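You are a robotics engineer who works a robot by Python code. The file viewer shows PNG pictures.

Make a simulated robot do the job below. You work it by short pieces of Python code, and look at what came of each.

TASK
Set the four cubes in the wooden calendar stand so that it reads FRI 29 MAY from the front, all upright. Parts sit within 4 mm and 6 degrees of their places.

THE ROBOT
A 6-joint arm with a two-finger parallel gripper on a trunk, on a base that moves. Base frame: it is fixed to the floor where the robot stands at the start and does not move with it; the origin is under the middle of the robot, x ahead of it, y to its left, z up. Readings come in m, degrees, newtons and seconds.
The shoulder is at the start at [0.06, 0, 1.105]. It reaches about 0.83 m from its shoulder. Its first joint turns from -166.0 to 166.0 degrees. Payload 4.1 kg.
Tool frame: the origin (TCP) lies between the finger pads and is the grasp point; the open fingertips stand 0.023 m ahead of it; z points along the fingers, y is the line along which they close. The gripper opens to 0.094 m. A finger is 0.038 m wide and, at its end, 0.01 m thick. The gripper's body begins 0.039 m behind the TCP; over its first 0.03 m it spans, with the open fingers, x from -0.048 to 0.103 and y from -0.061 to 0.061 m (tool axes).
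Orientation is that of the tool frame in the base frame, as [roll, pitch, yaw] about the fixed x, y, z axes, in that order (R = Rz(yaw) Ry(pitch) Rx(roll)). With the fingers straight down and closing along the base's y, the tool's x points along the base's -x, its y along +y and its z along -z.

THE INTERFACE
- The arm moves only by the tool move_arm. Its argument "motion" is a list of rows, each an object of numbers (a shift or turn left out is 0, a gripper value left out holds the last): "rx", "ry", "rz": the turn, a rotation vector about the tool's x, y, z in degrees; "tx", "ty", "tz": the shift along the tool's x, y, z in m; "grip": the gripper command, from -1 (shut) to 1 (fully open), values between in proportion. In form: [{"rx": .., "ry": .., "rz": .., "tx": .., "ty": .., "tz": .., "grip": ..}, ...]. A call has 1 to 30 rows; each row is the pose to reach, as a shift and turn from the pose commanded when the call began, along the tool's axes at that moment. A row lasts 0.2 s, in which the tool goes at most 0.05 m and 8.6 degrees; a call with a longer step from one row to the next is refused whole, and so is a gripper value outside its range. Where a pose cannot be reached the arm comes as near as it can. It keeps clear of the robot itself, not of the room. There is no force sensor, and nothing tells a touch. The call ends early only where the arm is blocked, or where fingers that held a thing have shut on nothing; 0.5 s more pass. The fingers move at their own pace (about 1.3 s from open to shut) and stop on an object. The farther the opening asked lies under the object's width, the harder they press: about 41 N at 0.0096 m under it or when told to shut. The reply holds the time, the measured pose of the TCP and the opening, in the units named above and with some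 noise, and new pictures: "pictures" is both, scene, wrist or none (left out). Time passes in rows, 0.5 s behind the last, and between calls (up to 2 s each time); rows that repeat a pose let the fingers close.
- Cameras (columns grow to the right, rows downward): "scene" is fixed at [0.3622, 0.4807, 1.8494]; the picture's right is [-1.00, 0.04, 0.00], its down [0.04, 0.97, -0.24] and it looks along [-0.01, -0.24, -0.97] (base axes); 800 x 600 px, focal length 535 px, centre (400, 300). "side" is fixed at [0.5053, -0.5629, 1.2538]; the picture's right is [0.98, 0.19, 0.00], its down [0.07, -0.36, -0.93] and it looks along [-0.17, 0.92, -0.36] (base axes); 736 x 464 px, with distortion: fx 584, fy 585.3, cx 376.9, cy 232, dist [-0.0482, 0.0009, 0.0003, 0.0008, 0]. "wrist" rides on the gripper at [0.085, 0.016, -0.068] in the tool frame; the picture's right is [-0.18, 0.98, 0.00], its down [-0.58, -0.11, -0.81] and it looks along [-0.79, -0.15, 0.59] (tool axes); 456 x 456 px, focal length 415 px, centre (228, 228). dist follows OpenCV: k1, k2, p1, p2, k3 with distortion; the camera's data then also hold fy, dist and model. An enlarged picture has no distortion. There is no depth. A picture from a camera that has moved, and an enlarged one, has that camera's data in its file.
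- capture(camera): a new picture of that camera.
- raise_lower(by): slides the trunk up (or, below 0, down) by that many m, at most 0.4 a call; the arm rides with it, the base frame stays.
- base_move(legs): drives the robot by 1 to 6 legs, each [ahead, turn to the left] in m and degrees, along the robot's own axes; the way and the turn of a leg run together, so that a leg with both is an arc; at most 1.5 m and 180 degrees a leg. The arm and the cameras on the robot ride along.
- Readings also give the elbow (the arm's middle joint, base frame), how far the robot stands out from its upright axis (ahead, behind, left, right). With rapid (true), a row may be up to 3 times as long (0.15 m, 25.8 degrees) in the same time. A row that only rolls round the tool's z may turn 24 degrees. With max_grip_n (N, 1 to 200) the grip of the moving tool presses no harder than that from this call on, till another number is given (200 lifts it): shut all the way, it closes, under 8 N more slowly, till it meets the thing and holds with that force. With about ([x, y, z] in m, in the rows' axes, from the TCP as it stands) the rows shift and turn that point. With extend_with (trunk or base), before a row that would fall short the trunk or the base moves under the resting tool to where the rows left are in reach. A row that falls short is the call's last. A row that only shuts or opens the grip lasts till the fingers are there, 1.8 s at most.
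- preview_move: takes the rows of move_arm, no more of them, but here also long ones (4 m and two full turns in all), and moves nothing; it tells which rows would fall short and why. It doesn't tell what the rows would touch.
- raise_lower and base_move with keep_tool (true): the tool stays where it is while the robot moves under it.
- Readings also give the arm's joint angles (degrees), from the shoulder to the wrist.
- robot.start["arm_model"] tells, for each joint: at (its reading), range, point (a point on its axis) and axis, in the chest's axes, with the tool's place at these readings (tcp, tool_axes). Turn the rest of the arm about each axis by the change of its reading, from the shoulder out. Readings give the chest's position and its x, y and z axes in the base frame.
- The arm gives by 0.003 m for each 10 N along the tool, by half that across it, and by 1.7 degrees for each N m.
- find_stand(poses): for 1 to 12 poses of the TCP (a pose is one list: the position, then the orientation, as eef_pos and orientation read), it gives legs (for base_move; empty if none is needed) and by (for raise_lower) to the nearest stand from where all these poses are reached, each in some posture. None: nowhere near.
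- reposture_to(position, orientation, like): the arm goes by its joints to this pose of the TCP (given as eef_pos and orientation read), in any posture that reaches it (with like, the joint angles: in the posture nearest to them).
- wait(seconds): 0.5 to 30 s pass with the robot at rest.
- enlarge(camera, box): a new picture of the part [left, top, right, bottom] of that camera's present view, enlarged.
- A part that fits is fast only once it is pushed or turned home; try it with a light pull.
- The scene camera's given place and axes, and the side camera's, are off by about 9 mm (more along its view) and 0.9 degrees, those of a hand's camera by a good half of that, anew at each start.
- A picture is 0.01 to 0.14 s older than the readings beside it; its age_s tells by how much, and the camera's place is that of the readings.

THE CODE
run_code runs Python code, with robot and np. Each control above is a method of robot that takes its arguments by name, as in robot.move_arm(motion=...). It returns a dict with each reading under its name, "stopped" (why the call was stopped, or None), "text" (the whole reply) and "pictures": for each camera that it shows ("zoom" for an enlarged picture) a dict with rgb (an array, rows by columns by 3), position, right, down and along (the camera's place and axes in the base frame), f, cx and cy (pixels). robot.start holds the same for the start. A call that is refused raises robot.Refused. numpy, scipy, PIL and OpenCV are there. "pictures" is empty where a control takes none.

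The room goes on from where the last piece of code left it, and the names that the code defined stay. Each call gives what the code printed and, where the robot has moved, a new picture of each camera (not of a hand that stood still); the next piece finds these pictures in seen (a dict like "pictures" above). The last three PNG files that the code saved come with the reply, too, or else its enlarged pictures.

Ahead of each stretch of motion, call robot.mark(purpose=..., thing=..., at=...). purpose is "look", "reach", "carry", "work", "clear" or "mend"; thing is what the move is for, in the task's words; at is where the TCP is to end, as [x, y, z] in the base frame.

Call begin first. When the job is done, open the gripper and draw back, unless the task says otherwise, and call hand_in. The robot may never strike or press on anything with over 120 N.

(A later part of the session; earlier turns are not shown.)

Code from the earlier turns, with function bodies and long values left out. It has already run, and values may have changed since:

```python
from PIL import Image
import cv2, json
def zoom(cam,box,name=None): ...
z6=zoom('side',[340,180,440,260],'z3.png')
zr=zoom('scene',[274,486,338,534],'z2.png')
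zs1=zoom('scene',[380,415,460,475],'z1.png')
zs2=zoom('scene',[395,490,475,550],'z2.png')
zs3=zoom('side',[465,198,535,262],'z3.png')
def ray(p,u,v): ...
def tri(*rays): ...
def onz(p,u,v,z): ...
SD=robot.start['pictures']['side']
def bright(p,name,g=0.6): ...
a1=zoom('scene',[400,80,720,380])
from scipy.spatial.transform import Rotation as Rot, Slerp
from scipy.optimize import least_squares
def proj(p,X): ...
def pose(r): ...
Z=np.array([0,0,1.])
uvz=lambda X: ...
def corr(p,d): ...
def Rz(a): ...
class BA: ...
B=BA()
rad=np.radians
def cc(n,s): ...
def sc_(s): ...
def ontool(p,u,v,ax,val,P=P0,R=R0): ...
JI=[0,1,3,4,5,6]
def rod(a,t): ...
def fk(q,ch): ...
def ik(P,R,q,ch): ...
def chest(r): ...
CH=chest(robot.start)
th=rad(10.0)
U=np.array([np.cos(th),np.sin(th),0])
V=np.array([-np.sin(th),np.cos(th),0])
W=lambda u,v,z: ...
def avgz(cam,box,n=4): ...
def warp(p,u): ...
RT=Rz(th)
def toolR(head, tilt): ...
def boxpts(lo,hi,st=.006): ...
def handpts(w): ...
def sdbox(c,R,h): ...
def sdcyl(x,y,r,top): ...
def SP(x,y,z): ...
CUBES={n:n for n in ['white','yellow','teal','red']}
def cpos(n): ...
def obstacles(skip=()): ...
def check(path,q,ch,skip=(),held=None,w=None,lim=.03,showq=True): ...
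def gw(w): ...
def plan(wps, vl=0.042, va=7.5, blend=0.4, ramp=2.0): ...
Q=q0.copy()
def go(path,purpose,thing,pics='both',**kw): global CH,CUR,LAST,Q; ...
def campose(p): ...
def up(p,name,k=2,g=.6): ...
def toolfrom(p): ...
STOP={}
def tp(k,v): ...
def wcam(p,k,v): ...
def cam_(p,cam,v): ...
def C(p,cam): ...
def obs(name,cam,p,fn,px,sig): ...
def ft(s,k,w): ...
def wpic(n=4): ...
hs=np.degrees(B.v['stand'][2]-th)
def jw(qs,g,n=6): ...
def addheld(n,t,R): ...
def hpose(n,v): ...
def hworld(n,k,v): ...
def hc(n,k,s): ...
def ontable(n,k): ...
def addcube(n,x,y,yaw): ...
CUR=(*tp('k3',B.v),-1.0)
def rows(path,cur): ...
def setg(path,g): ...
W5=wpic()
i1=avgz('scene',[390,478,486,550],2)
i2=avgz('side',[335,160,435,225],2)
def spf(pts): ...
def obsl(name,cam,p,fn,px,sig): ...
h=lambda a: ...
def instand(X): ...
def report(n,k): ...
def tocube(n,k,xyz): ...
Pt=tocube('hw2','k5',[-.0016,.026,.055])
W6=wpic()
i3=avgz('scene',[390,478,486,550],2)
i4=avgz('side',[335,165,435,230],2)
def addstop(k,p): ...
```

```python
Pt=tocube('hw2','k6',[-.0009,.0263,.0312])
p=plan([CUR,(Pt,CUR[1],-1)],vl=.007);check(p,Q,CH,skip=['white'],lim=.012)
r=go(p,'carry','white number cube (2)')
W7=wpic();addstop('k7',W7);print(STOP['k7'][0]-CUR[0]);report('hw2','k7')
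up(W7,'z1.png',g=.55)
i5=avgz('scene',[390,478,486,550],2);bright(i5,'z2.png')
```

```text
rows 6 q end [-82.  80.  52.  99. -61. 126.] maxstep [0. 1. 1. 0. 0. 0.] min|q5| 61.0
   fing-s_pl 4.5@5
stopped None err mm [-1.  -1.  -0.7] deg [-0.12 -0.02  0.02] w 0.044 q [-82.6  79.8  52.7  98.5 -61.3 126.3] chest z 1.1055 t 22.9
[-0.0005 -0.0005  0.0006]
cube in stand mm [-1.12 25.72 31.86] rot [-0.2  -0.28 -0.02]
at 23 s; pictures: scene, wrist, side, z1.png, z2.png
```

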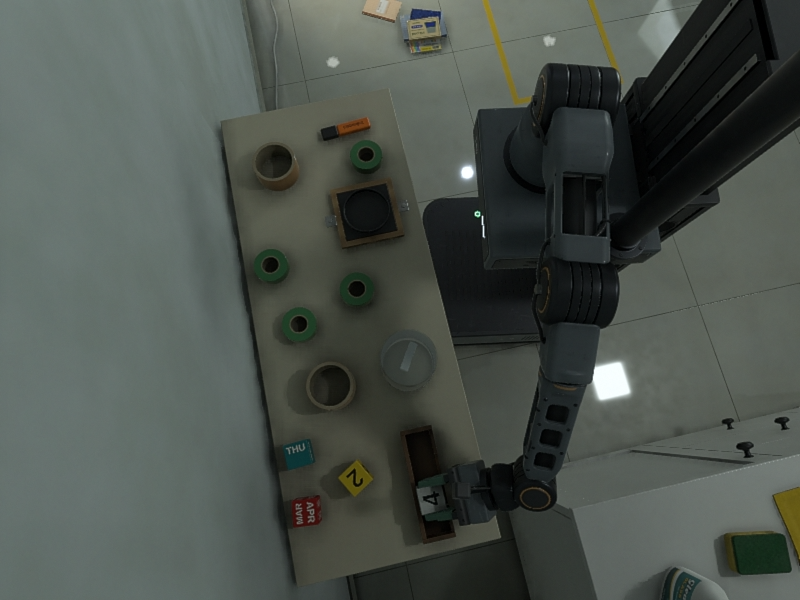

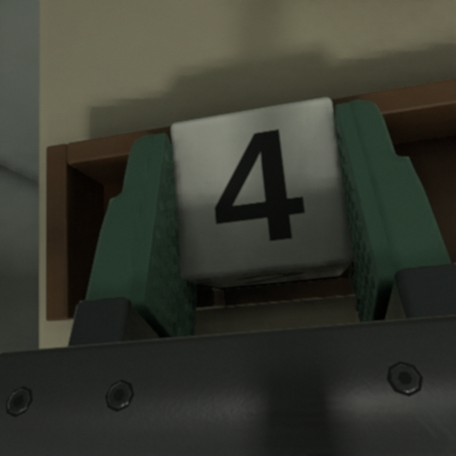

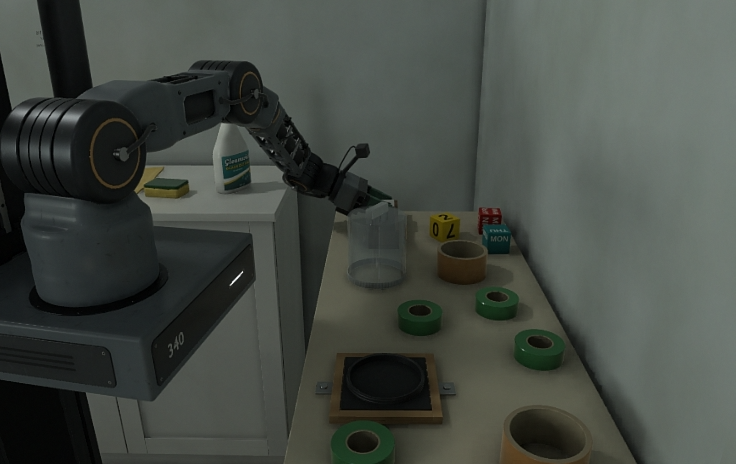

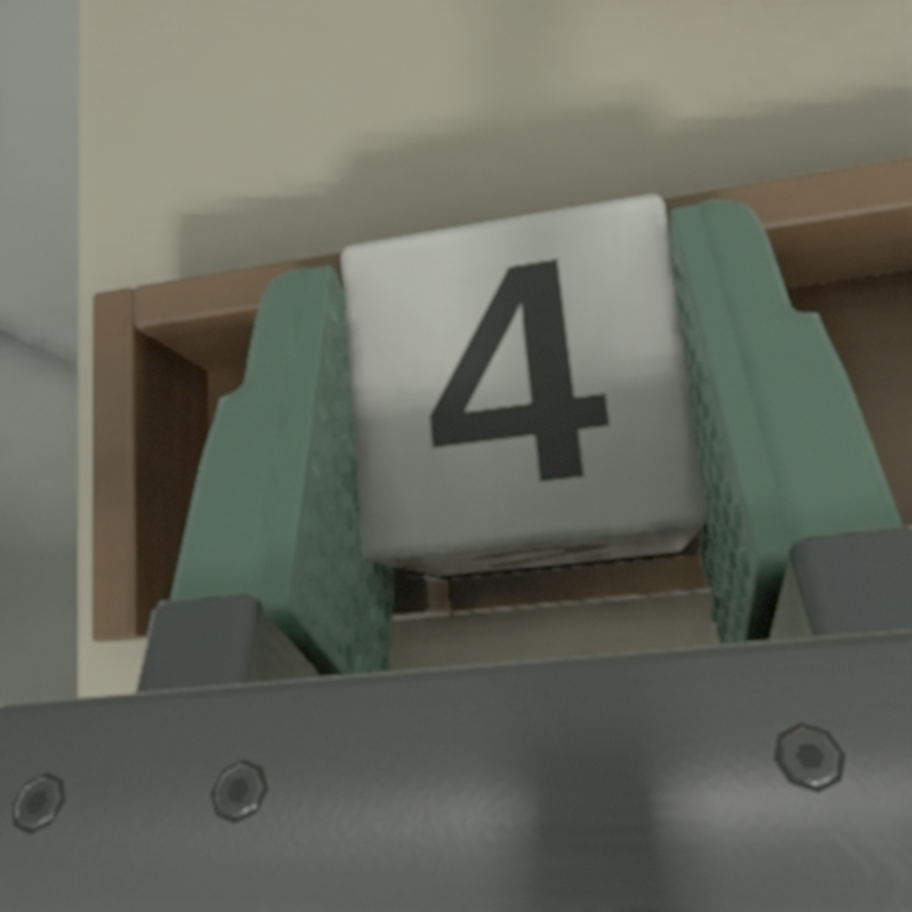

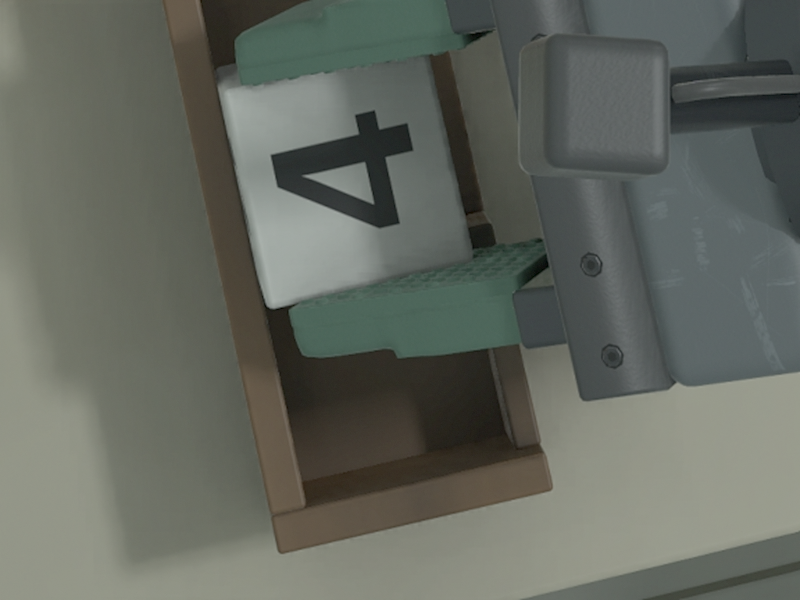

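```python
obs('i5h','scene',i5,hc('hw2','k7',[[1,-1,-1],[-1,1,-1]]),[(215,68),(268,311)],2)
obsl('i5h2','scene',i5,hc('hw2','k7',[[1,1,1],[-1,1,1]]),[(430,62),(472,255)],3)
obs('w7s','k7',W7,spf('[[X,Y,H],[xb,ys,H],[X,ys,H],[-X,Y,H],[-X,ys,H],[xb,ys,hf]]'),h([(94,295),(135,331),(135,287),(93,641),(138,638),(208,372)]),1)
obsl('w7a','k7',W7,spf('[[X,Y,H],[X,-Y,H]]'),h([(330,254),(680,196),(910,158)]),.7)
obsl('w7b','k7',W7,spf('[[xb,Y,H],[xb,-Y,H]]'),h([(250,310),(775,230),(910,206)]),1)
obsl('w7c','k7',W7,spf('[[xb,Y,hf],[xb,-Y,hf]]'),h([(792,288),(910,272)]),1)
obsl('w7d','k7',W7,spf('[[-X,Y,0],[-X,-Y,0]]'),h([(460,612),(708,591)]),1)
B.solve();report('hw2','k7');print(B.v['k7'],B.v['sin'],B.v['sdim'],B.v['zt'],{k:B.f[k](B.v).round(1).ravel() for k in list(B.f)[-7:]})
c,R=hworld('hw2','k7',B.v);print(tp('k7',B.v)[0]-CUR[0])
addcube('white_s',c[0],c[1],np.degrees(B.v['stand'][2]));CUBES['white']='white_s'
def basepose(legs,x=0,y=0,a=0):
    for d,t in legs:
        t=rad(t);L=d*np.sinc(t/2/np.pi);x+=L*np.cos(a+t/2);y+=L*np.sin(a+t/2);a+=t
    return np.array([x,y,1.1055]),Rz(a)
legs=[[0,65],[.26,25]];CH2=basepose(legs);print(CH2[0],uvz(CH2[0]))
print('chest corners',[uvz(CH2[0]+CH2[1]@[x,y,0])[:2] for x in(.18,-.12) for y in(-.11,.2)])
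print('base corners',[uvz(CH2[0]+CH2[1]@[x,y,0])[:2] for x in(.255,-.255) for y in(-.268,.268)])
A1=C(a1,'scene');print('chest',tri(ray(A1,238,58),ray(C(SD,'side'),150,345)),tri(ray(A1,262,355),ray(C(SD,'side'),246,234)))
up1=(CUR[0]+Z*.10,toolR(0,-55),1)
print(ik(up1[0],up1[1],Q,CH),ik(up1[0],up1[1],[20,40,110,100,-70,160],CH2))
for hd,tl in[(84.5,0),(174.5,0),(-95.5,0)]:
    print(hd,ik(cpos('red')+Z*.01,toolR(hd,tl),[50,60,80,0,45,200-(hd%360)],CH2))
```

```text
cube in stand mm [-0.87 26.01 31.14] rot [-0.22 -0.27  0.  ]
[-0.0004 -0.0002  0.0004  0.0003 -0.0001 -0.0002] [ 0.0221 -0.0246  0.0913  0.0454  0.0275  0.0078  0.0087] [0.0598 0.1983 0.0353] [0.8008] {'i5h': array([ 0.6,  0.5,  1. , -1. ]), 'i5h2': array([0.1, 0.4]), 'w7s': array([-0. , -0.6,  0.2, -0.9, -0. , -0. ,  0. ,  0.8, -0.1,  0.2, -0. ,
        0.5]), 'w7a': array([-0.4, -0.3, -0.1]), 'w7b': array([-0.6,  0.6, -0.7]), 'w7c': array([0.1, 0.7]), 'w7d': array([-0.6,  0.3])}
[-0.0003 -0.0002 -0.    ]
[0.0558 0.2518 1.1055] [0.0987 0.2383 1.1055]
chest corners [array([0.2383, 0.3965]), array([-0.067 ,  0.4503]), array([0.1862, 0.101 ]), array([-0.1191,  0.1549])]
base corners [array([0.4069, 0.4429]), array([-0.1209,  0.536 ]), array([ 0.3184, -0.0594]), array([-0.2095,  0.0337])]
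chest (array([ 0.1816, -0.1041,  0.9339]), [0.0049, 0.0049]) (array([0.1744, 0.1931, 0.9359]), [0.0046, 0.0046])
(array([-81.024 ,  62.9924,  61.9268, 112.3123, -56.8568, 112.1652]), np.float64(1.601830835691323e-08)) (array([ 19.3734,  26.2828, 139.4269,  70.8638, -49.0804, 163.4512]), np.float64(1.8167453556042384e-07))
84.5 (array([ 56.5224,  63.6533,  68.9436,   0.0038,  47.4008, 118.9708]), np.float64(1.6381169698140342e-07))
174.5 (array([56.5199, 63.6493, 68.952 ,  0.0038, 47.3964, 28.9733]), np.float64(1.6337872569114064e-07))
-95.5 (array([ 56.5222,  63.6449,  68.9612,   0.0038,  47.3916, -61.029 ]), np.float64(1.632227694677897e-07))
at 23 s; pictures: none, as the robot has not moved
```

```python
g=gw(.062)
tgt=(W(.43,.545,.975),toolR(12,-48),g)
p=setg(plan([CUR,(CUR[0]+Z*.055-U*.004,CUR[1],g),tgt],vl=.03),g)
q=check(p,Q,CH)
for f in np.linspace(0,1,6): q,e=ik(tgt[0],tgt[1],q,basepose([[0,65*f]]));print(q.round(0),round(e,4),end=' ')
for f in np.linspace(0,1,6): q,e=ik(tgt[0],tgt[1],q,basepose([[0,65],[.26*f,25*f]]));print(q.round(0),round(e,4),end=' ')
r=go([(CUR[0],CUR[1],g)]+p,'clear','white number cube (2)')
W8=wpic();addstop('k8',W8);up(W8,'z1.png',g=.6)
i6=avgz('scene',[390,478,486,550],2);bright(i6,'z2.png')
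```

```text
rows 7 q end [-75.  56.  67. 118. -42.  96.] maxstep [3. 5. 4. 6. 7. 9.] min|q5| 42.0
   fing-white 8.4@0, fing-s_pl 10.6@0, fing-s_back 16.2@0, fing-s_left 20.1@0, fing-s_floor 21.7@0, fing-s_lip 23.9@0, fing-s_pr 27.3@0, body-white 29.7@0
[-75.  56.  67. 118. -42.  96.] 0.0 [-62.  54.  72. 115. -41.  99.] 0.0 [-48.  52.  76. 113. -40. 101.] 0.0 [-34.  50.  79. 111. -38. 103.] 0.0 [-20.  49.  81. 110. -37. 104.] 0.0 [ -5.  49.  81. 109. -36. 104.] 0.0 [ -5.  49.  81. 109. -36. 104.] 0.0 [ -0.  41.  96.  99. -34. 116.] 0.0 [  6.  34. 109.  89. -33. 127.] 0.0 [ 13.  28. 121.  79. -32. 137.] 0.0 [ 21.  23. 131.  68. -32. 146.] 0.0 [ 31.  18. 140.  56. -32. 155.] 0.0 stopped None err mm [-0.3  0.1 -1.4] deg [-0.1   0.07  0.13] w 0.062 q [-75.4  56.3  67.2 117.9 -42.3  96.3] chest z 1.1055 t 25.3
at 25 s; pictures: scene, wrist, side, z1.png, z2.png
```

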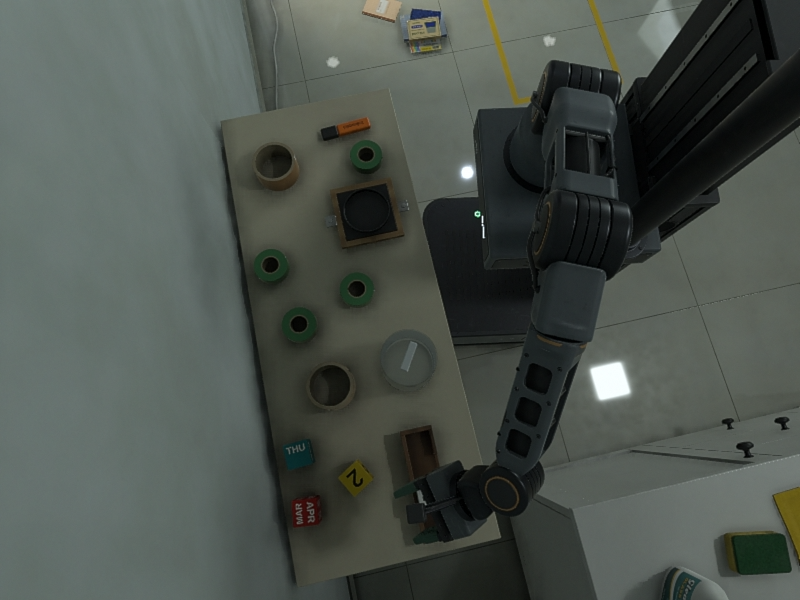

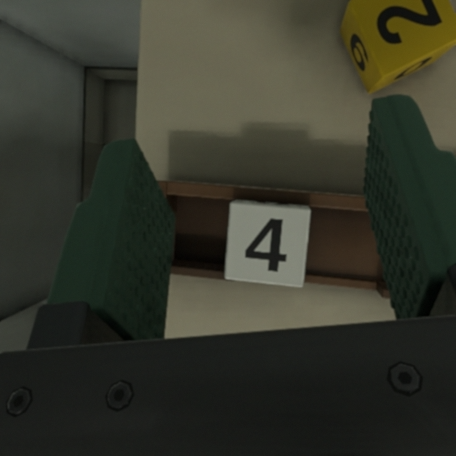

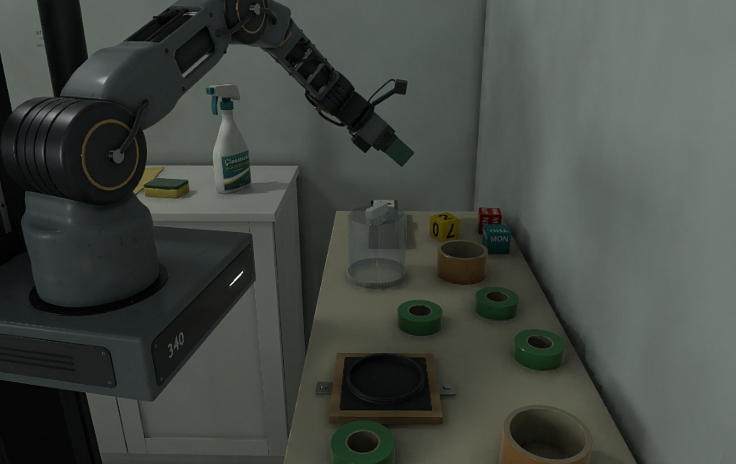

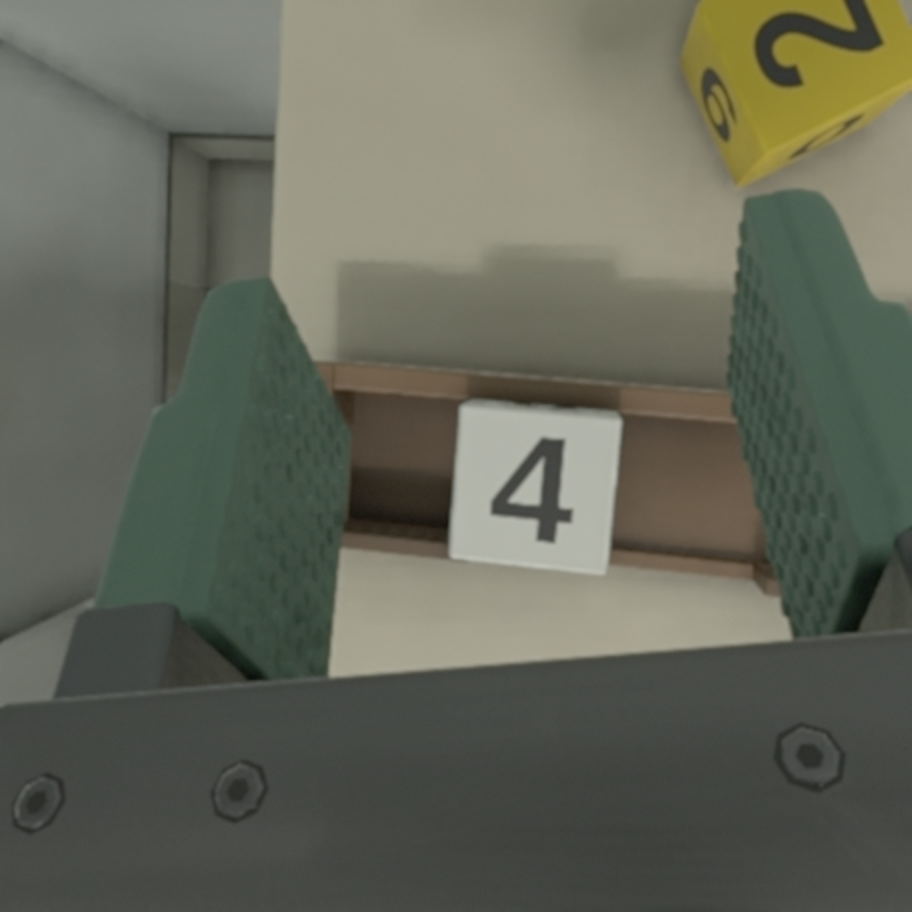

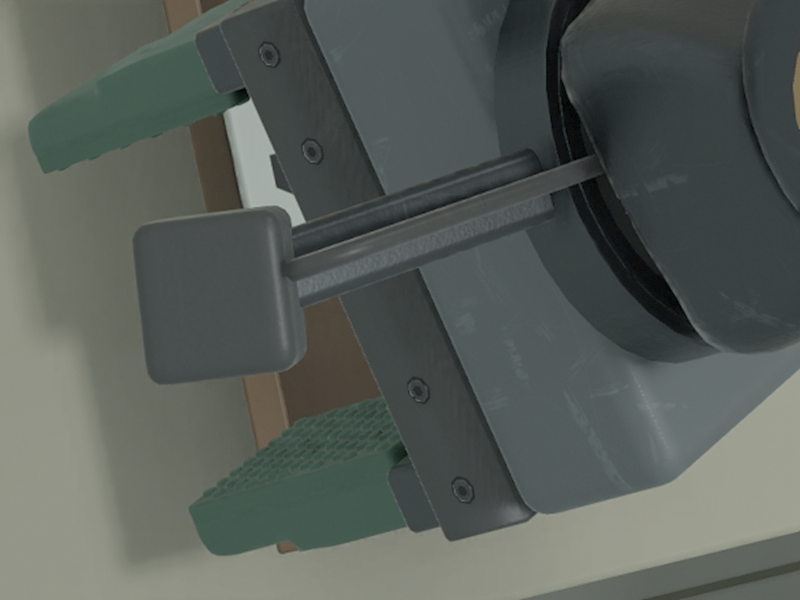

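```python
def face(pc,c,n,upv,sz=300):
    n=np.array(n,float);upv=np.array(upv,float);rt=np.cross(-n,upv)
    a,b=np.meshgrid(np.linspace(-.028,.028,sz),np.linspace(.028,-.028,sz))
    X=c+n*.0225+a.reshape(-1,1)*rt+b.reshape(-1,1)*upv
    px=(proj(pc,X)-.5).astype(np.float32).reshape(sz,sz,2)
    return (255*(cv2.remap(pc['rgb'].astype(np.float32),px[...,0],px[...,1],cv2.INTER_LINEAR)/255)**.6).astype(np.uint8)
y1=avgz('wrist',[330,0,430,100],2)
Ry=Rz(B.v['yellow'][2]);Rr=Rz(B.v['red'][2]);Rt=Rz(B.v['teal'][2])
Image.fromarray(np.hstack([face(C(y1,'k8'),cpos('yellow'),Ry[:,1],Z),face(C(zs3,'side'),cpos('red'),-Rr[:,1],Z),face(C(zr,'scene'),cpos('red'),-Rr[:,1],Rr[:,0]),face(C(zs3,'side'),cpos('red'),-Rr[:,1],Rr[:,0])])).save('z1.png')
up(y1,'z2.png',1)
```

```text
at 25 s; pictures: z1.png, z2.png
```

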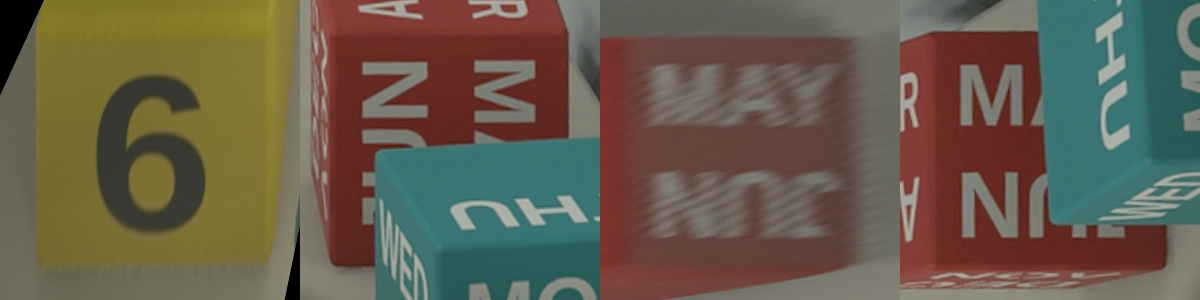

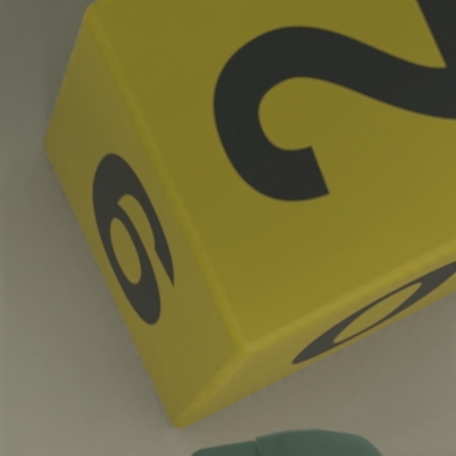

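```python
obs('w8y','k8',y1,cc('yellow',[[-1,1,-1],[1,1,-1],[1,1,1],[-1,1,1]]),[(176,430),(42,146),(88,5),(246,347)],2)
obsl('w8a','k8',W8,spf('[[X,Y,H],[X,-Y,H]]'),h([(335,362),(725,391)]),.7)
B.solve();print(B.v['k8'],B.v['yellow'],B.f['w8y'](B.v).round(1).ravel())
cy=cpos('yellow');hy=np.degrees(B.v['yellow'][2]-th)
for tl in(40,45,50):
    Rg=toolR(hy,-tl);Pg=cy-Rg[:,2]*.016
    p=setg(plan([CUR,(Pg+Z*.06-Rg[:,2]*.015,Rg,0),(Pg,Rg,0)],vl=.03),gw(.072));q=check(p,Q,CH)
def corner(c,head,D=.016,c1=.0375,beta=25):
    # grasp of a cube standing at c, from the side opposite to head, so that only its future top D is covered
    R=toolR(head,beta-90);hh=Rz(th+rad(head))[:,0]
    tip=c+hh*(D-.0225)+Z*(c1-.0225)
    return tip-R@np.array([.019,0,.023]),R
spot=W(.525,.585,cy[2])
Rq=toolR(90,45);q=check([(spot-Rq[:,2]*.016,Rq,gw(.066))],[40,70,60,-30,80,110],CH2,skip=['yellow'])
Pc,Rc=corner(spot,90);print(uvz(Pc));q=check([(Pc,Rc,gw(.066))],[60,50,100,90,50,40],CH2,skip=['yellow'])
Hc=(Rc.T@(spot-Pc),Rc.T@RT);Ri=toolR(hs+90,25)
for y in(-.02,-.068,.068):
    q=check([(SP(-.0012,y,.031)-Ri@Hc[0],Ri,gw(.056))],[40,40,100,-30,50,110],CH2,skip=['yellow'],lim=.02)
```

```text
[ 0.0005 -0.0005 -0.0009 -0.0004  0.0011  0.0001] [0.439  0.5716 0.7003] [ 0.  -0.7  0.4 -3.1 -0.4  0.2  0.   2.3]
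rows 9 q end [-60.  69.  66. 117. -14.  77.] maxstep [3. 4. 3. 3. 6. 7.] min|q5| 14.0
   fing-table 5.7@8, fing-yellow 13.5@6, box-s_back 17.9@8, body-yellow 23.5@8, body-s_back 24.3@8, wrist-jar 25.3@8, box-s_right 28.1@8
rows 9 q end [-60.  69.  69.  85. -14. 109.] maxstep [3. 4. 3. 6. 6. 5.] min|q5| 14.0
   fing-table 4.9@8, wrist-jar 11.2@8, box-s_back 11.9@8, fing-yellow 13.5@7, body-s_back 19.4@8, box-s_right 20.8@8, body-yellow 23.2@8, fore-jar 23.7@8, fing-s_back 26.0@8
rows 9 q end [-61.  69.  72.  61. -18. 133.] maxstep [ 3.  4.  4. 12.  6.  8.] min|q5| 18.0
   wrist-jar -0.2@8, fing-table 4.2@8, box-s_back 5.4@8, box-s_right 13.0@8, fore-jar 13.3@8, fing-yellow 13.5@6, body-s_back 14.1@8, fing-s_back 20.7@8, body-yellow 23.5@8, flange-s_back 24.8@8, flange-s_right 24.8@8, box-s_floor 25.0@8, box-table 25.7@8, flange-jar 27.0@6
rows 1 q end [ 34.  76.  54. -30.  86. 147.] maxstep  min|q5| 86.0
   fing-table 4.9@0
[0.525  0.5496 0.8307]
rows 1 q end [ 68.  63. 101.  94.  63.  19.] maxstep  min|q5| 63.0
   fing-table 3.8@0, box-table 6.3@0, body-table 21.8@0, wrist-tape 24.0@0
rows 1 q end [ 36.  42. 113. -25.  47. 155.] maxstep  min|q5| 47.0
   fing-s_back 2.2@0, fing-white 5.4@0
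rows 1 q end [ 41.  39. 120. -29.  42. 155.] maxstep  min|q5| 42.0
   fing-s_back 2.2@0, fing-s_pr 8.5@0, fing-s_right 18.1@0
rows 1 q end [ 28.  49.  97. -18.  56. 155.] maxstep  min|q5| 56.0
   fing-s_back 2.2@0, fing-white 5.2@0, fing-s_left 8.2@0, fing-s_pl 8.5@0
at 25 s; pictures: none, as the robot has not moved
```

```python
Rg=toolR(hy,-42);Pg=cy-Rg[:,2]*.016
p=setg(plan([CUR,(Pg+Z*.06-Rg[:,2]*.015,Rg,0),(Pg,Rg,0)],vl=.028,ramp=3),gw(.07));q=check(p,Q,CH)
pv=robot.preview_move(motion=rows(p,CUR))['text'];print(pv)
if pv.startswith('every'):
    r=go(p+[(Pg,Rg,-1)],'reach','yellow number cube (9)')
    W9=wpic();addstop('k9',W9);print(STOP['k9'][0]-CUR[0]);up(W9,'z1.png')
    j1=avgz('scene',[324,446,404,506],2);bright(j1,'z2.png')
    j2=avgz('side',[395,185,485,250],2);bright(j2,'z3.png')
```

```text
rows 11 q end [-60.  69.  68. 105. -14.  90.] maxstep [3. 3. 2. 3. 5. 3.] min|q5| 14.0
   fing-table 5.3@10, fing-yellow 12.2@7, box-s_back 15.6@10, wrist-jar 18.4@10, body-s_back 22.3@10, body-yellow 23.3@10, box-s_right 25.2@10, fore-jar 28.8@10, fing-s_back 29.3@10
every row is in reach
stopped None err mm [-1.2 -2.1 -2.1] deg [-0.19  0.1   0.11] w 0.044 q [-60.2  68.5  68.2 103.7 -13.6  91. ] chest z 1.1055 t 29.2
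[-0.     -0.0021 -0.001 ]
at 29 s; pictures: scene, wrist, side, z1.png, z2.png, z3.png
```

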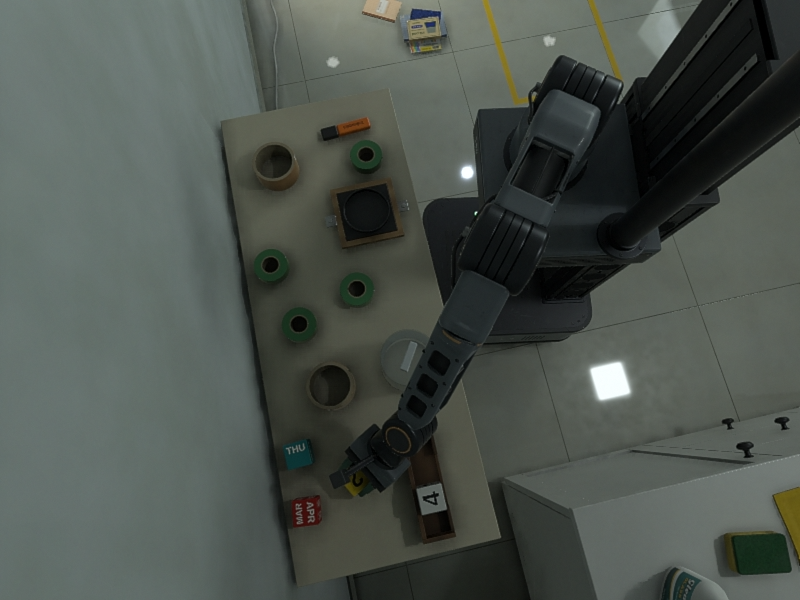

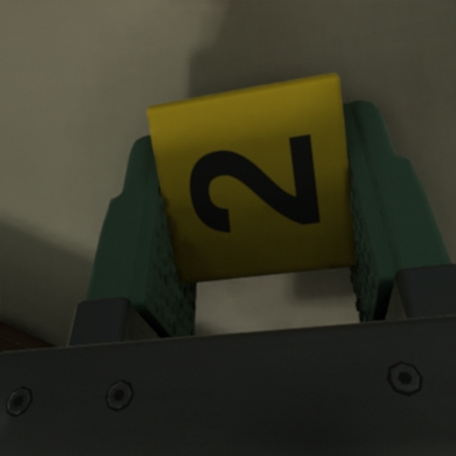

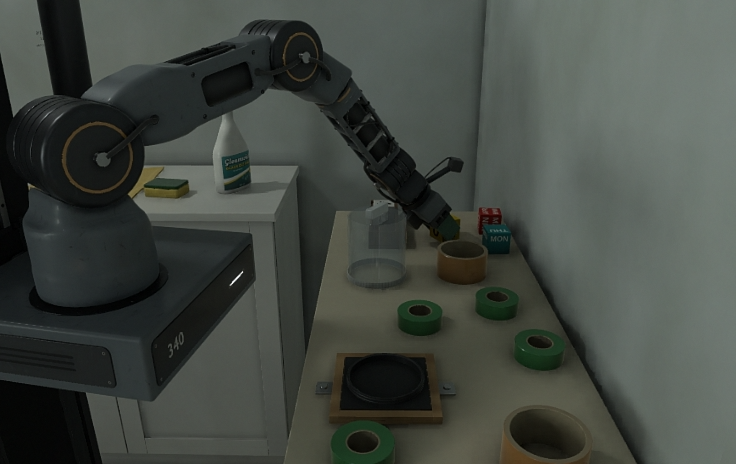

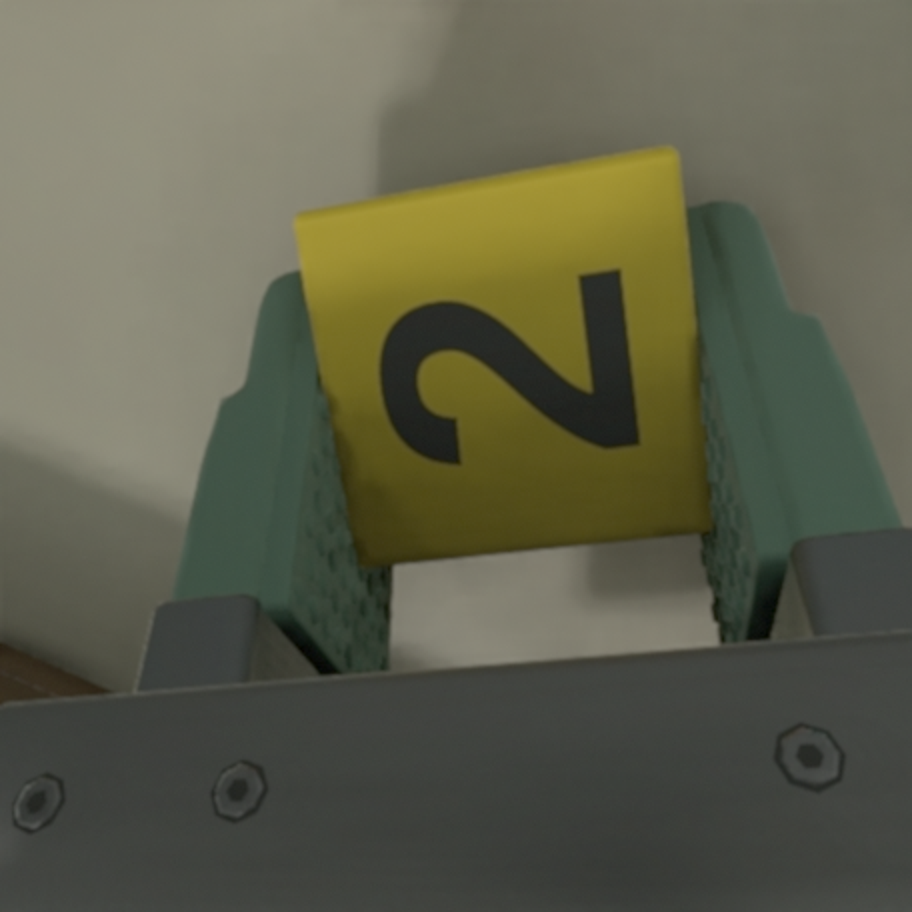

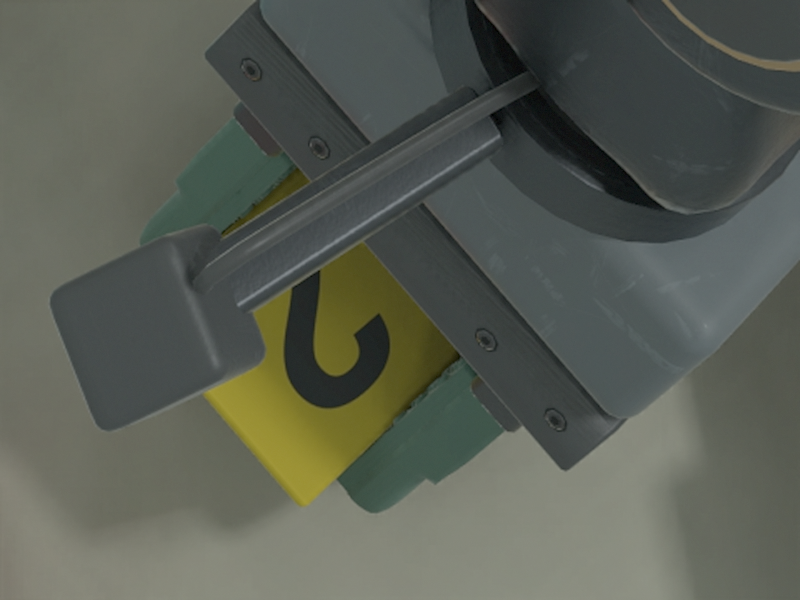

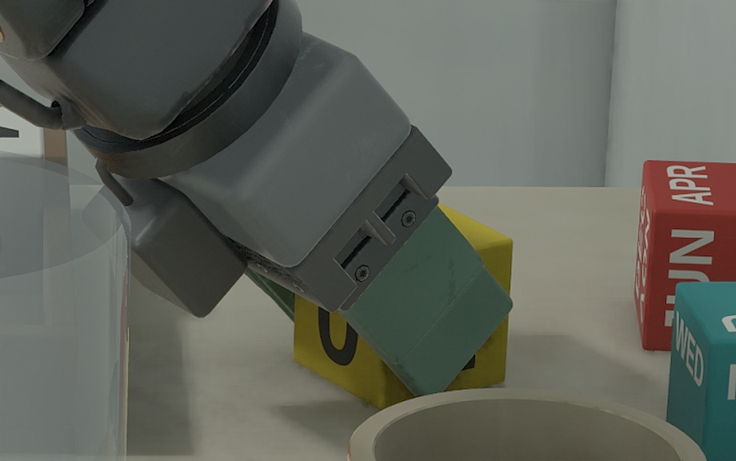

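```python
Pk,Rk=tp('k9',B.v);addheld('hy',Rk.T@(cy-Pk),Rg.T@Rz(B.v['yellow'][2]));ontable('hy','k9')
obs('hy_w','k9',W9,hc('hy','k9',[[1,1,1],[1,-1,1],[-1,-1,1],[-1,1,1]]),h([(293,214),(677,146),(713,531),(361,567)]),1)
obs('hy_sc','scene',j1,hc('hy','k9',[[1,1,1]]),[(305,507)],2)
obs('hy_sd','side',j2,hc('hy','k9',[[1,-1,1],[1,-1,-1],[-1,1,-1]]),[(513,239),(505,381),(293,359)],2)
B.solve(['hy','k9']);print(B.v['hy'],B.v['k9'],tp('k9',B.v)[0]-CUR[0],{k:B.f[k](B.v).round(1).ravel() for k in list(B.f)[-4:]});HELD=hpose('hy',B.v)
qa,_=ik(CUR[0]+Z*.03,CUR[1],Q,CH);print(qa)
for P,R in[(W(.51,.50,.93),toolR(60,-20)),(W(.50,.49,.92),toolR(60,-15)),(W(.49,.51,.92),toolR(70,-20))]:
    print(ik(P,R,[-60,60,60,0,30,160],CH),ik(P,R,[30,40,100,0,30,160],CH2))
```

```text
[ 0.0017 -0.      0.0171  0.001   0.0023  0.0003] [ 0.     -0.0008 -0.0011  0.0003 -0.      0.0001] [-0.0012 -0.0018 -0.0002] {'tab_hy': array([ 0.3, -0.6,  0.2]), 'hy_w': array([ 0.3,  0.1, -0.1,  0. ,  0.5, -0.2, -0.8,  0.3]), 'hy_sc': array([-0.8,  0.3]), 'hy_sd': array([-0.1, -0.1, -0.2,  0.6, -0.7,  0.8])}
[-60.093   64.5679  69.936  111.3614 -14.2044  83.1375]
(array([-57.3766,  65.813 ,  48.2297,   5.9037,  46.5587, 164.0445]), np.float64(7.08712733284719e-07)) (array([ 57.9534,  29.6199, 117.3571,  36.3379,  20.7961, 109.2435]), np.float64(4.151189135578129e-08))
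(array([-57.727 ,  66.4119,  48.0264,   4.057 ,  50.9625, 165.5712]), np.float64(5.292219034530765e-06)) (array([ 57.4443,  30.2436, 117.6304,  24.8637,  21.9829, 120.2531]), np.float64(3.0549799193572656e-07))
(array([-58.4351,  65.9606,  49.7303,  10.0501,  46.0544, 152.6099]), np.float64(2.0664370731548494e-06)) (array([ 56.6303,  30.2351, 118.9335,  41.6128,  21.9885,  95.6725]), np.float64(4.458043389997941e-06))
at 29 s; pictures: none, as the robot has not moved
```

```python
def posik(P,w,q):
    o=least_squares(lambda x:fk(np.r_[x,w],CH)[0]-P,q[:3]);q=np.r_[o.x,w];R=fk(q,CH)[1];uu,_,vt=np.linalg.svd(R);return q,uu@vt
Pe=W(.49,.51,.92);qe,_=ik(Pe,toolR(70,-17),[-60,60,60,0,30,160],CH);Pa=CUR[0]+Z*.03
wp=[];q=qa
for f in np.linspace(0,1,13):
    f5=1-(1-f)**2
    q,R=posik(Pa+(Pe-Pa)*np.array([f,f,f5]),qa[3:]+(qe[3:]-qa[3:])*[f5,f,f5],q);wp.append((fk(q,CH)[0],R,-1))
p=plan([CUR]+wp,vl=.015,va=5.5,ramp=3);check(p,Q,CH,skip=['yellow'],held=HELD)
pv=robot.preview_move(motion=rows(p,CUR))['text'];print(pv)
q=Q
for P,R,g in p: q,e=ik(P,R,q,CH);print(q.round(0))
```

```text
rows 16 q end [-59.  68.  45.   8.  51. 155.] maxstep [ 1.  2.  6. 25.  7. 21.] min|q5| 1.0
   held-table 3.3@0, fing-table 7.7@0, box-s_back 17.0@0, wrist-jar 19.2@0, body-s_back 23.9@0, box-s_right 26.8@0
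every row is in reach
[-60.  68.  68. 105. -14.  90.]
[-60.  67.  68. 107. -14.  88.]
[-60.  66.  69. 109. -14.  85.]
[-60.  64.  71. 108. -13.  85.]
[-59.  62.  73.  95.  -8.  94.]
[-58.  61.  75.  84.  -4. 101.]
[-57.  60.  75.  59.   1. 122.]
[-56.  60.  74.  55.   6. 122.]
[-56.  60.  72.  45.  12. 130.]
[-56.  60.  69.  35.  18. 136.]
[-56.  60.  66.  26.  24. 143.]
[-57.  62.  61.  18.  31. 148.]
[-58.  63.  56.  12.  38. 152.]
[-58.  66.  51.   9.  45. 154.]
[-59.  67.  46.   8.  50. 155.]
[-59.  68.  45.   8.  51. 155.]
at 29 s; pictures: scene, wrist, side
```

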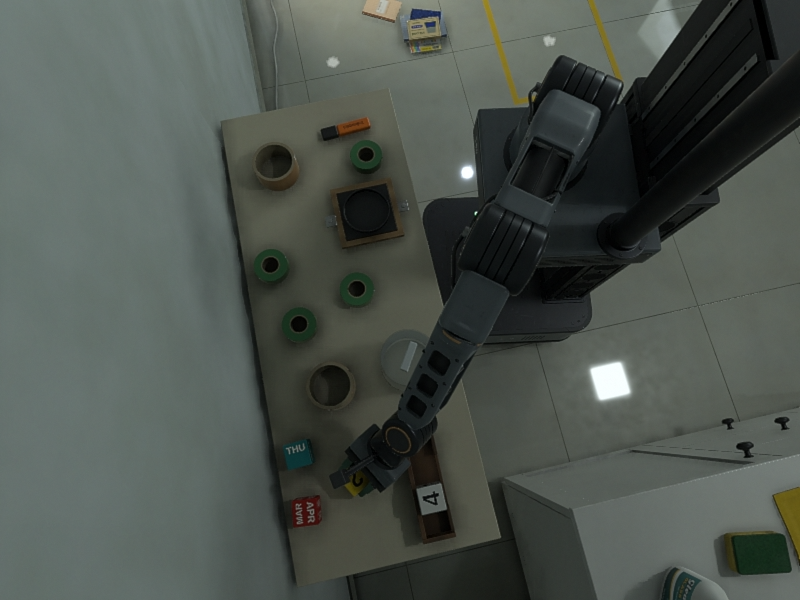

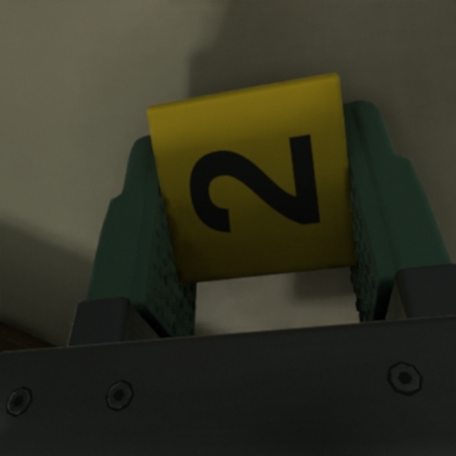

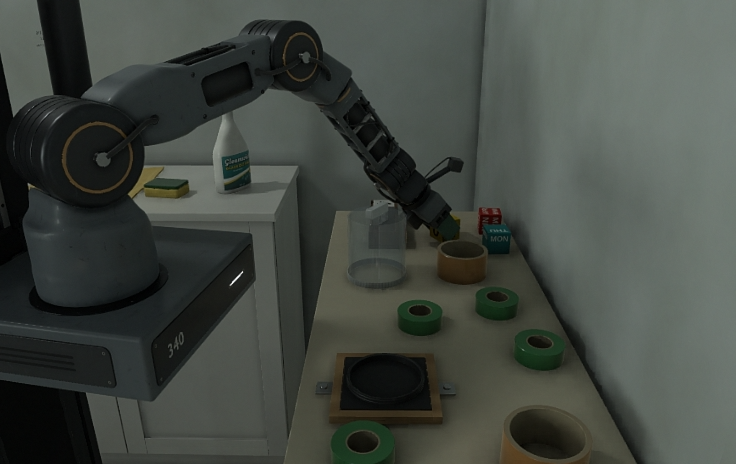

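```python
r=go(p,'carry','yellow number cube (9)',pics='wrist')
if r['stopped'] is None and Q[4]>30:
    robot.mark(purpose='carry',thing='yellow number cube (9)',at=[float(x) for x in CUR[0]])
    r=robot.base_move(legs=[[0,65],[.26,25]],keep_tool=True);print(r['text'])
    Q=np.array(r['joint angles'])[JI];CH=chest(r);print(pose(r)[0]-CUR[0],Rot.from_matrix(pose(r)[1]@CUR[1].T).as_rotvec(degrees=True))
    print({k:v for k,v in r['pictures']['scene'].items() if k!='rgb'})
```

```text
stopped None err mm [-1.9 -0.8 -2.7] deg [-0.18  0.13  0.13] w 0.044 q [-58.8  68.   45.6   7.9  50.9 154.6] chest z 1.105 t 32.7
clock: 47.9
eef_pos: [0.3931, 0.5891, 0.9175]
orientation: [-179.8, -16.9, 80.0]
width: 0.044
joint angles: [55.8, 30.8, 0.0, 117.7, 32.3, 23.0, 105.4]
elbow: [0.2148, 0.4223, 1.3564]
trunk travel left (down, up): [-0.536, 0.054]
robot x, y, heading: [0.0537, 0.2533, 90.4]
stands out: [0.419, 0.262, 0.296, 0.387]
chest position: [0.0569, 0.2541, 1.1068]
chest axes: [[-0.0013, 1.0, 0.0], [-1.0, -0.0013, 0.0001], [0.0001, 0.0, 1.0]]
[-0.0009  0.0018 -0.0025] [-0.0673  0.2067  0.0576]
{'position': array([0.3622, 0.4807, 1.8494]), 'right': array([-0.9992,  0.0393,  0.    ]), 'down': array([ 0.0381,  0.971 , -0.236 ]), 'along': array([-0.0093, -0.2358, -0.9718]), 'f': 535.3, 'cx': 400.0, 'cy': 300.0, 'age_s': 0.046}
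at 48 s; pictures: scene, wrist, side
```

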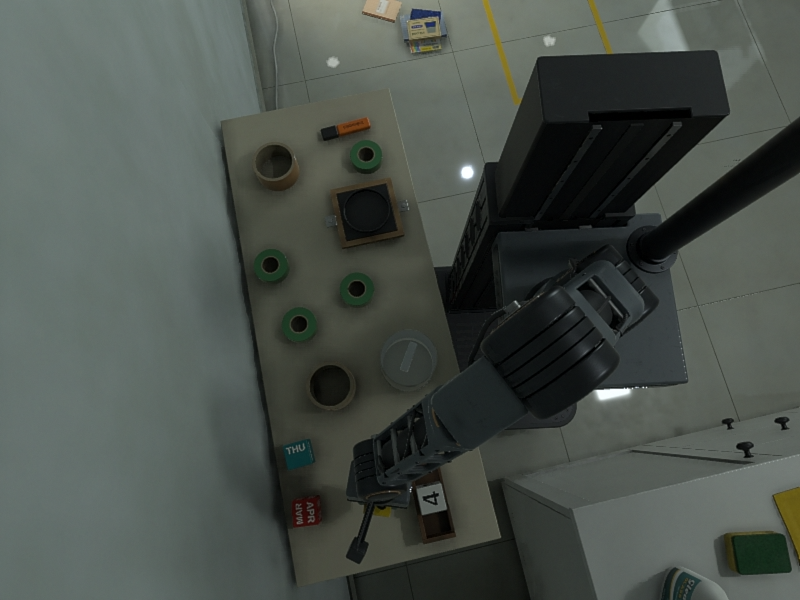

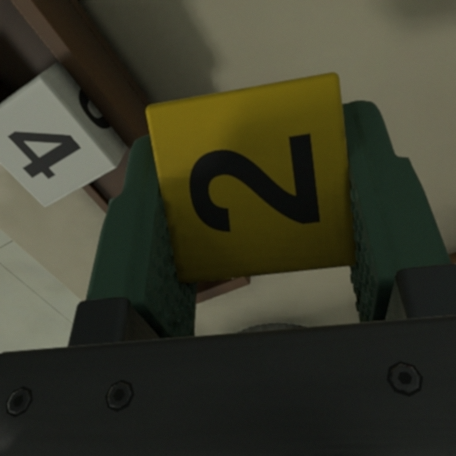

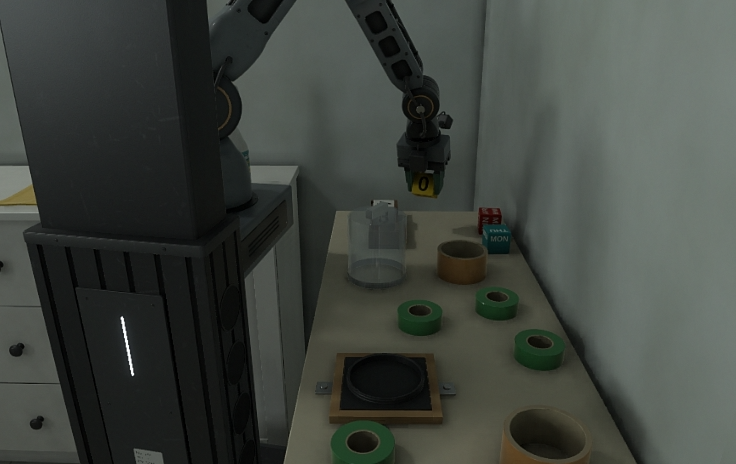

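```python
z6b=avgz('side',[340,180,440,260],2)
Image.fromarray((255*(np.vstack([z6['rgb'],z6b['rgb']])/255)**.6).astype(np.uint8)).save('z1.png')
W10=wpic();addstop('k10',W10);print(STOP['k10'][0]-CUR[0],Rot.from_matrix(STOP['k10'][1]@CUR[1].T).as_rotvec(degrees=True));up(W10,'z2.png')
j3=avgz('side',[385,155,465,210],2);bright(j3,'z3.png')
```

```text
[ 0.0011  0.0026 -0.0008] [-0.0485  0.2147  0.0055]
at 48 s; pictures: z1.png, z2.png, z3.png
```

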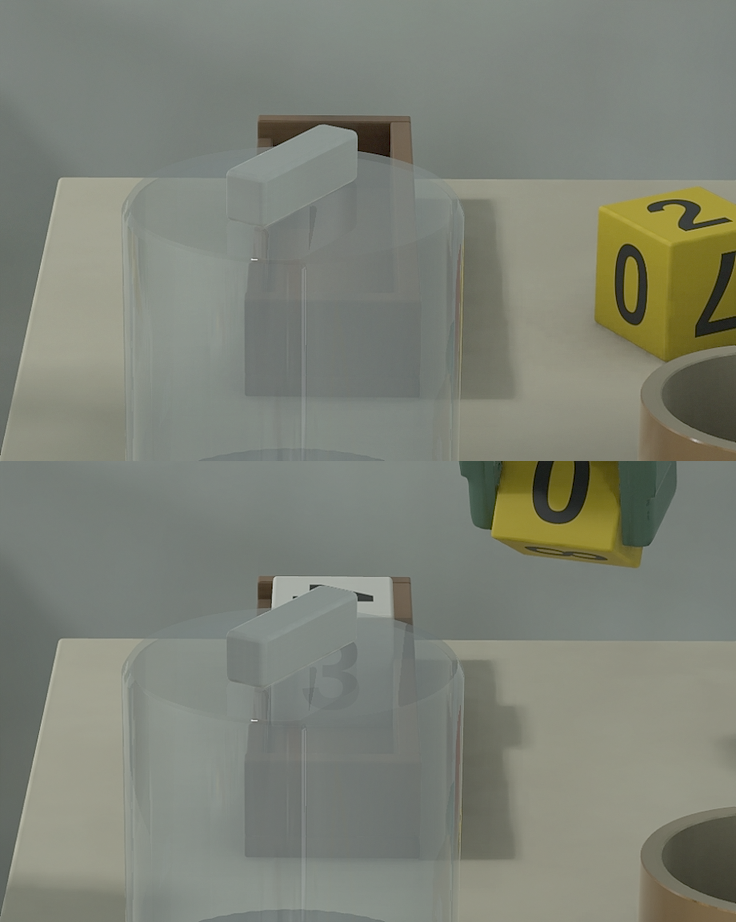

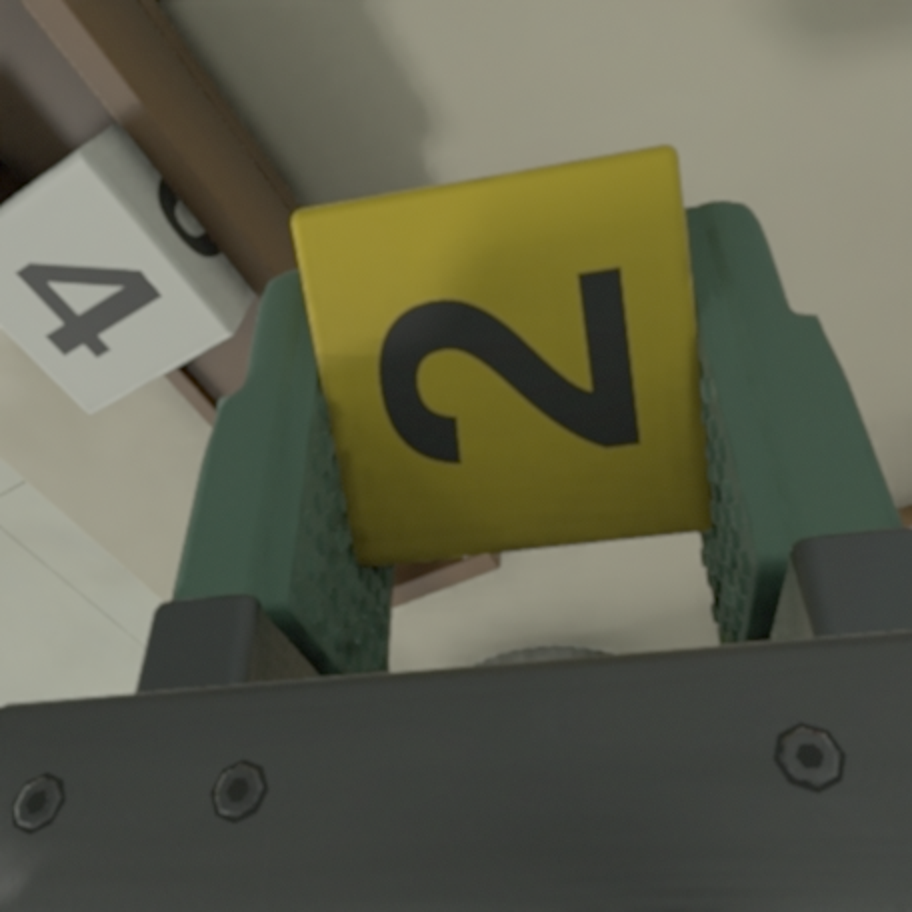

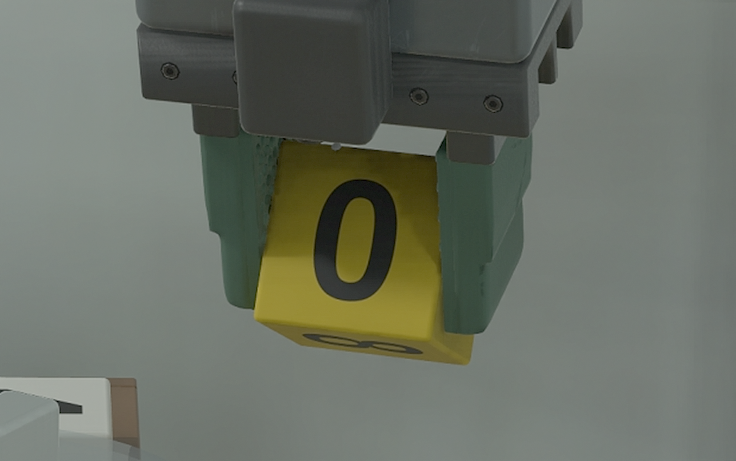

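```python
def cs(n,s): return lambda v: cc(n,s)(v)+Z*v['sin'][6]
obs('w8w','k8',W8,cs('white_s',[[-1,1,1],[-1,-1,1]]),h([(448,560),(606,575)]),1)
obs('w10w','k10',W10,cs('white_s',[[-1,-1,1],[1,-1,1],[1,1,1]]),h([(90,414),(231,335),(79,149)]),1)
obs('w10s','k10',W10,spf('[[X,-Y,H]]'),h([(500,567)]),1)
obs('hy_sd2','side',j3,hc('hy','k10',[[-1,1,-1],[-1,-1,-1],[1,-1,-1]]),[(253,319),(430,338),(470,366)],2)
B.f['ws']=lambda v:(hworld('hw2','k7',v)[0][:2]-v['white_s'][:2])/.0004
B.solve(['k10','white_s','k8']);print(B.v['k10'],instand(cpos('white_s')),{k:B.f[k](B.v).round(1).ravel() for k in list(B.f)[-5:]})
print(tp('k10',B.v)[0]-CUR[0]);CUR=(*tp('k10',B.v),-1.0)
spot=W(.525,.585,cy[2]);Rq=toolR(90,48);Pq=spot-Rq@HELD[0]+Z*.001
p=plan([CUR,(Pq+Z*.05-V*.01,toolR(89,45),-1),(Pq+Z*.015,Rq,-1)],vl=.025,va=7,ramp=2.5)
p=p[:-1]+[(Pq+Z*z,Rq,-1) for z in(.011,.004,0)]
check(p,Q,CH,skip=['yellow'],held=HELD);print((RT.T@Rq@HELD[1]).round(3))
r=go(p,'carry','yellow number cube (9)')
W11=wpic();addstop('k11',W11);print(STOP['k11'][0]-CUR[0]);up(W11,'z1.png')
j4=avgz('side',[395,175,475,235],2);bright(j4,'z2.png')
j5=avgz('scene',[325,500,415,570],2);bright(j5,'z3.png')
```

```text
[-0.0005 -0.0006 -0.0008  0.0005  0.     -0.0004] [-0.0008  0.0263  0.0305] {'w8w': array([ 1.1, -0.8, -0.1, -0.1]), 'w10w': array([-1.1,  0.8,  0.4, -0.9, -0.2,  1.1]), 'w10s': array([ 0.7, -0.7]), 'hy_sd2': array([ 0.2, -0.3, -0.1,  0.9, -0.2, -0.8]), 'ws': array([-0.1, -0.7])}
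[ 0.0003  0.002  -0.0003]
rows 16 q end [ 34.  77.  52. -31.  89. 147.] maxstep [ 3.  5.  7. 12.  7. 12.] min|q5| 24.0
   held-table 1.7@15, fing-table 7.5@15
[[-0.    -1.     0.001]
 [ 0.002  0.001  1.   ]
 [-1.     0.     0.002]]
stopped None err mm [-1.6  0.7 -1.8] deg [-0.09 -0.08  0.07] w 0.044 q [ 34.   77.   52.6 -31.3  89.2 147.7] chest z 1.1069 t 51.3
[-0.0003  0.0002 -0.0007]
at 51 s; pictures: scene, wrist, side, z1.png, z2.png, z3.png
```

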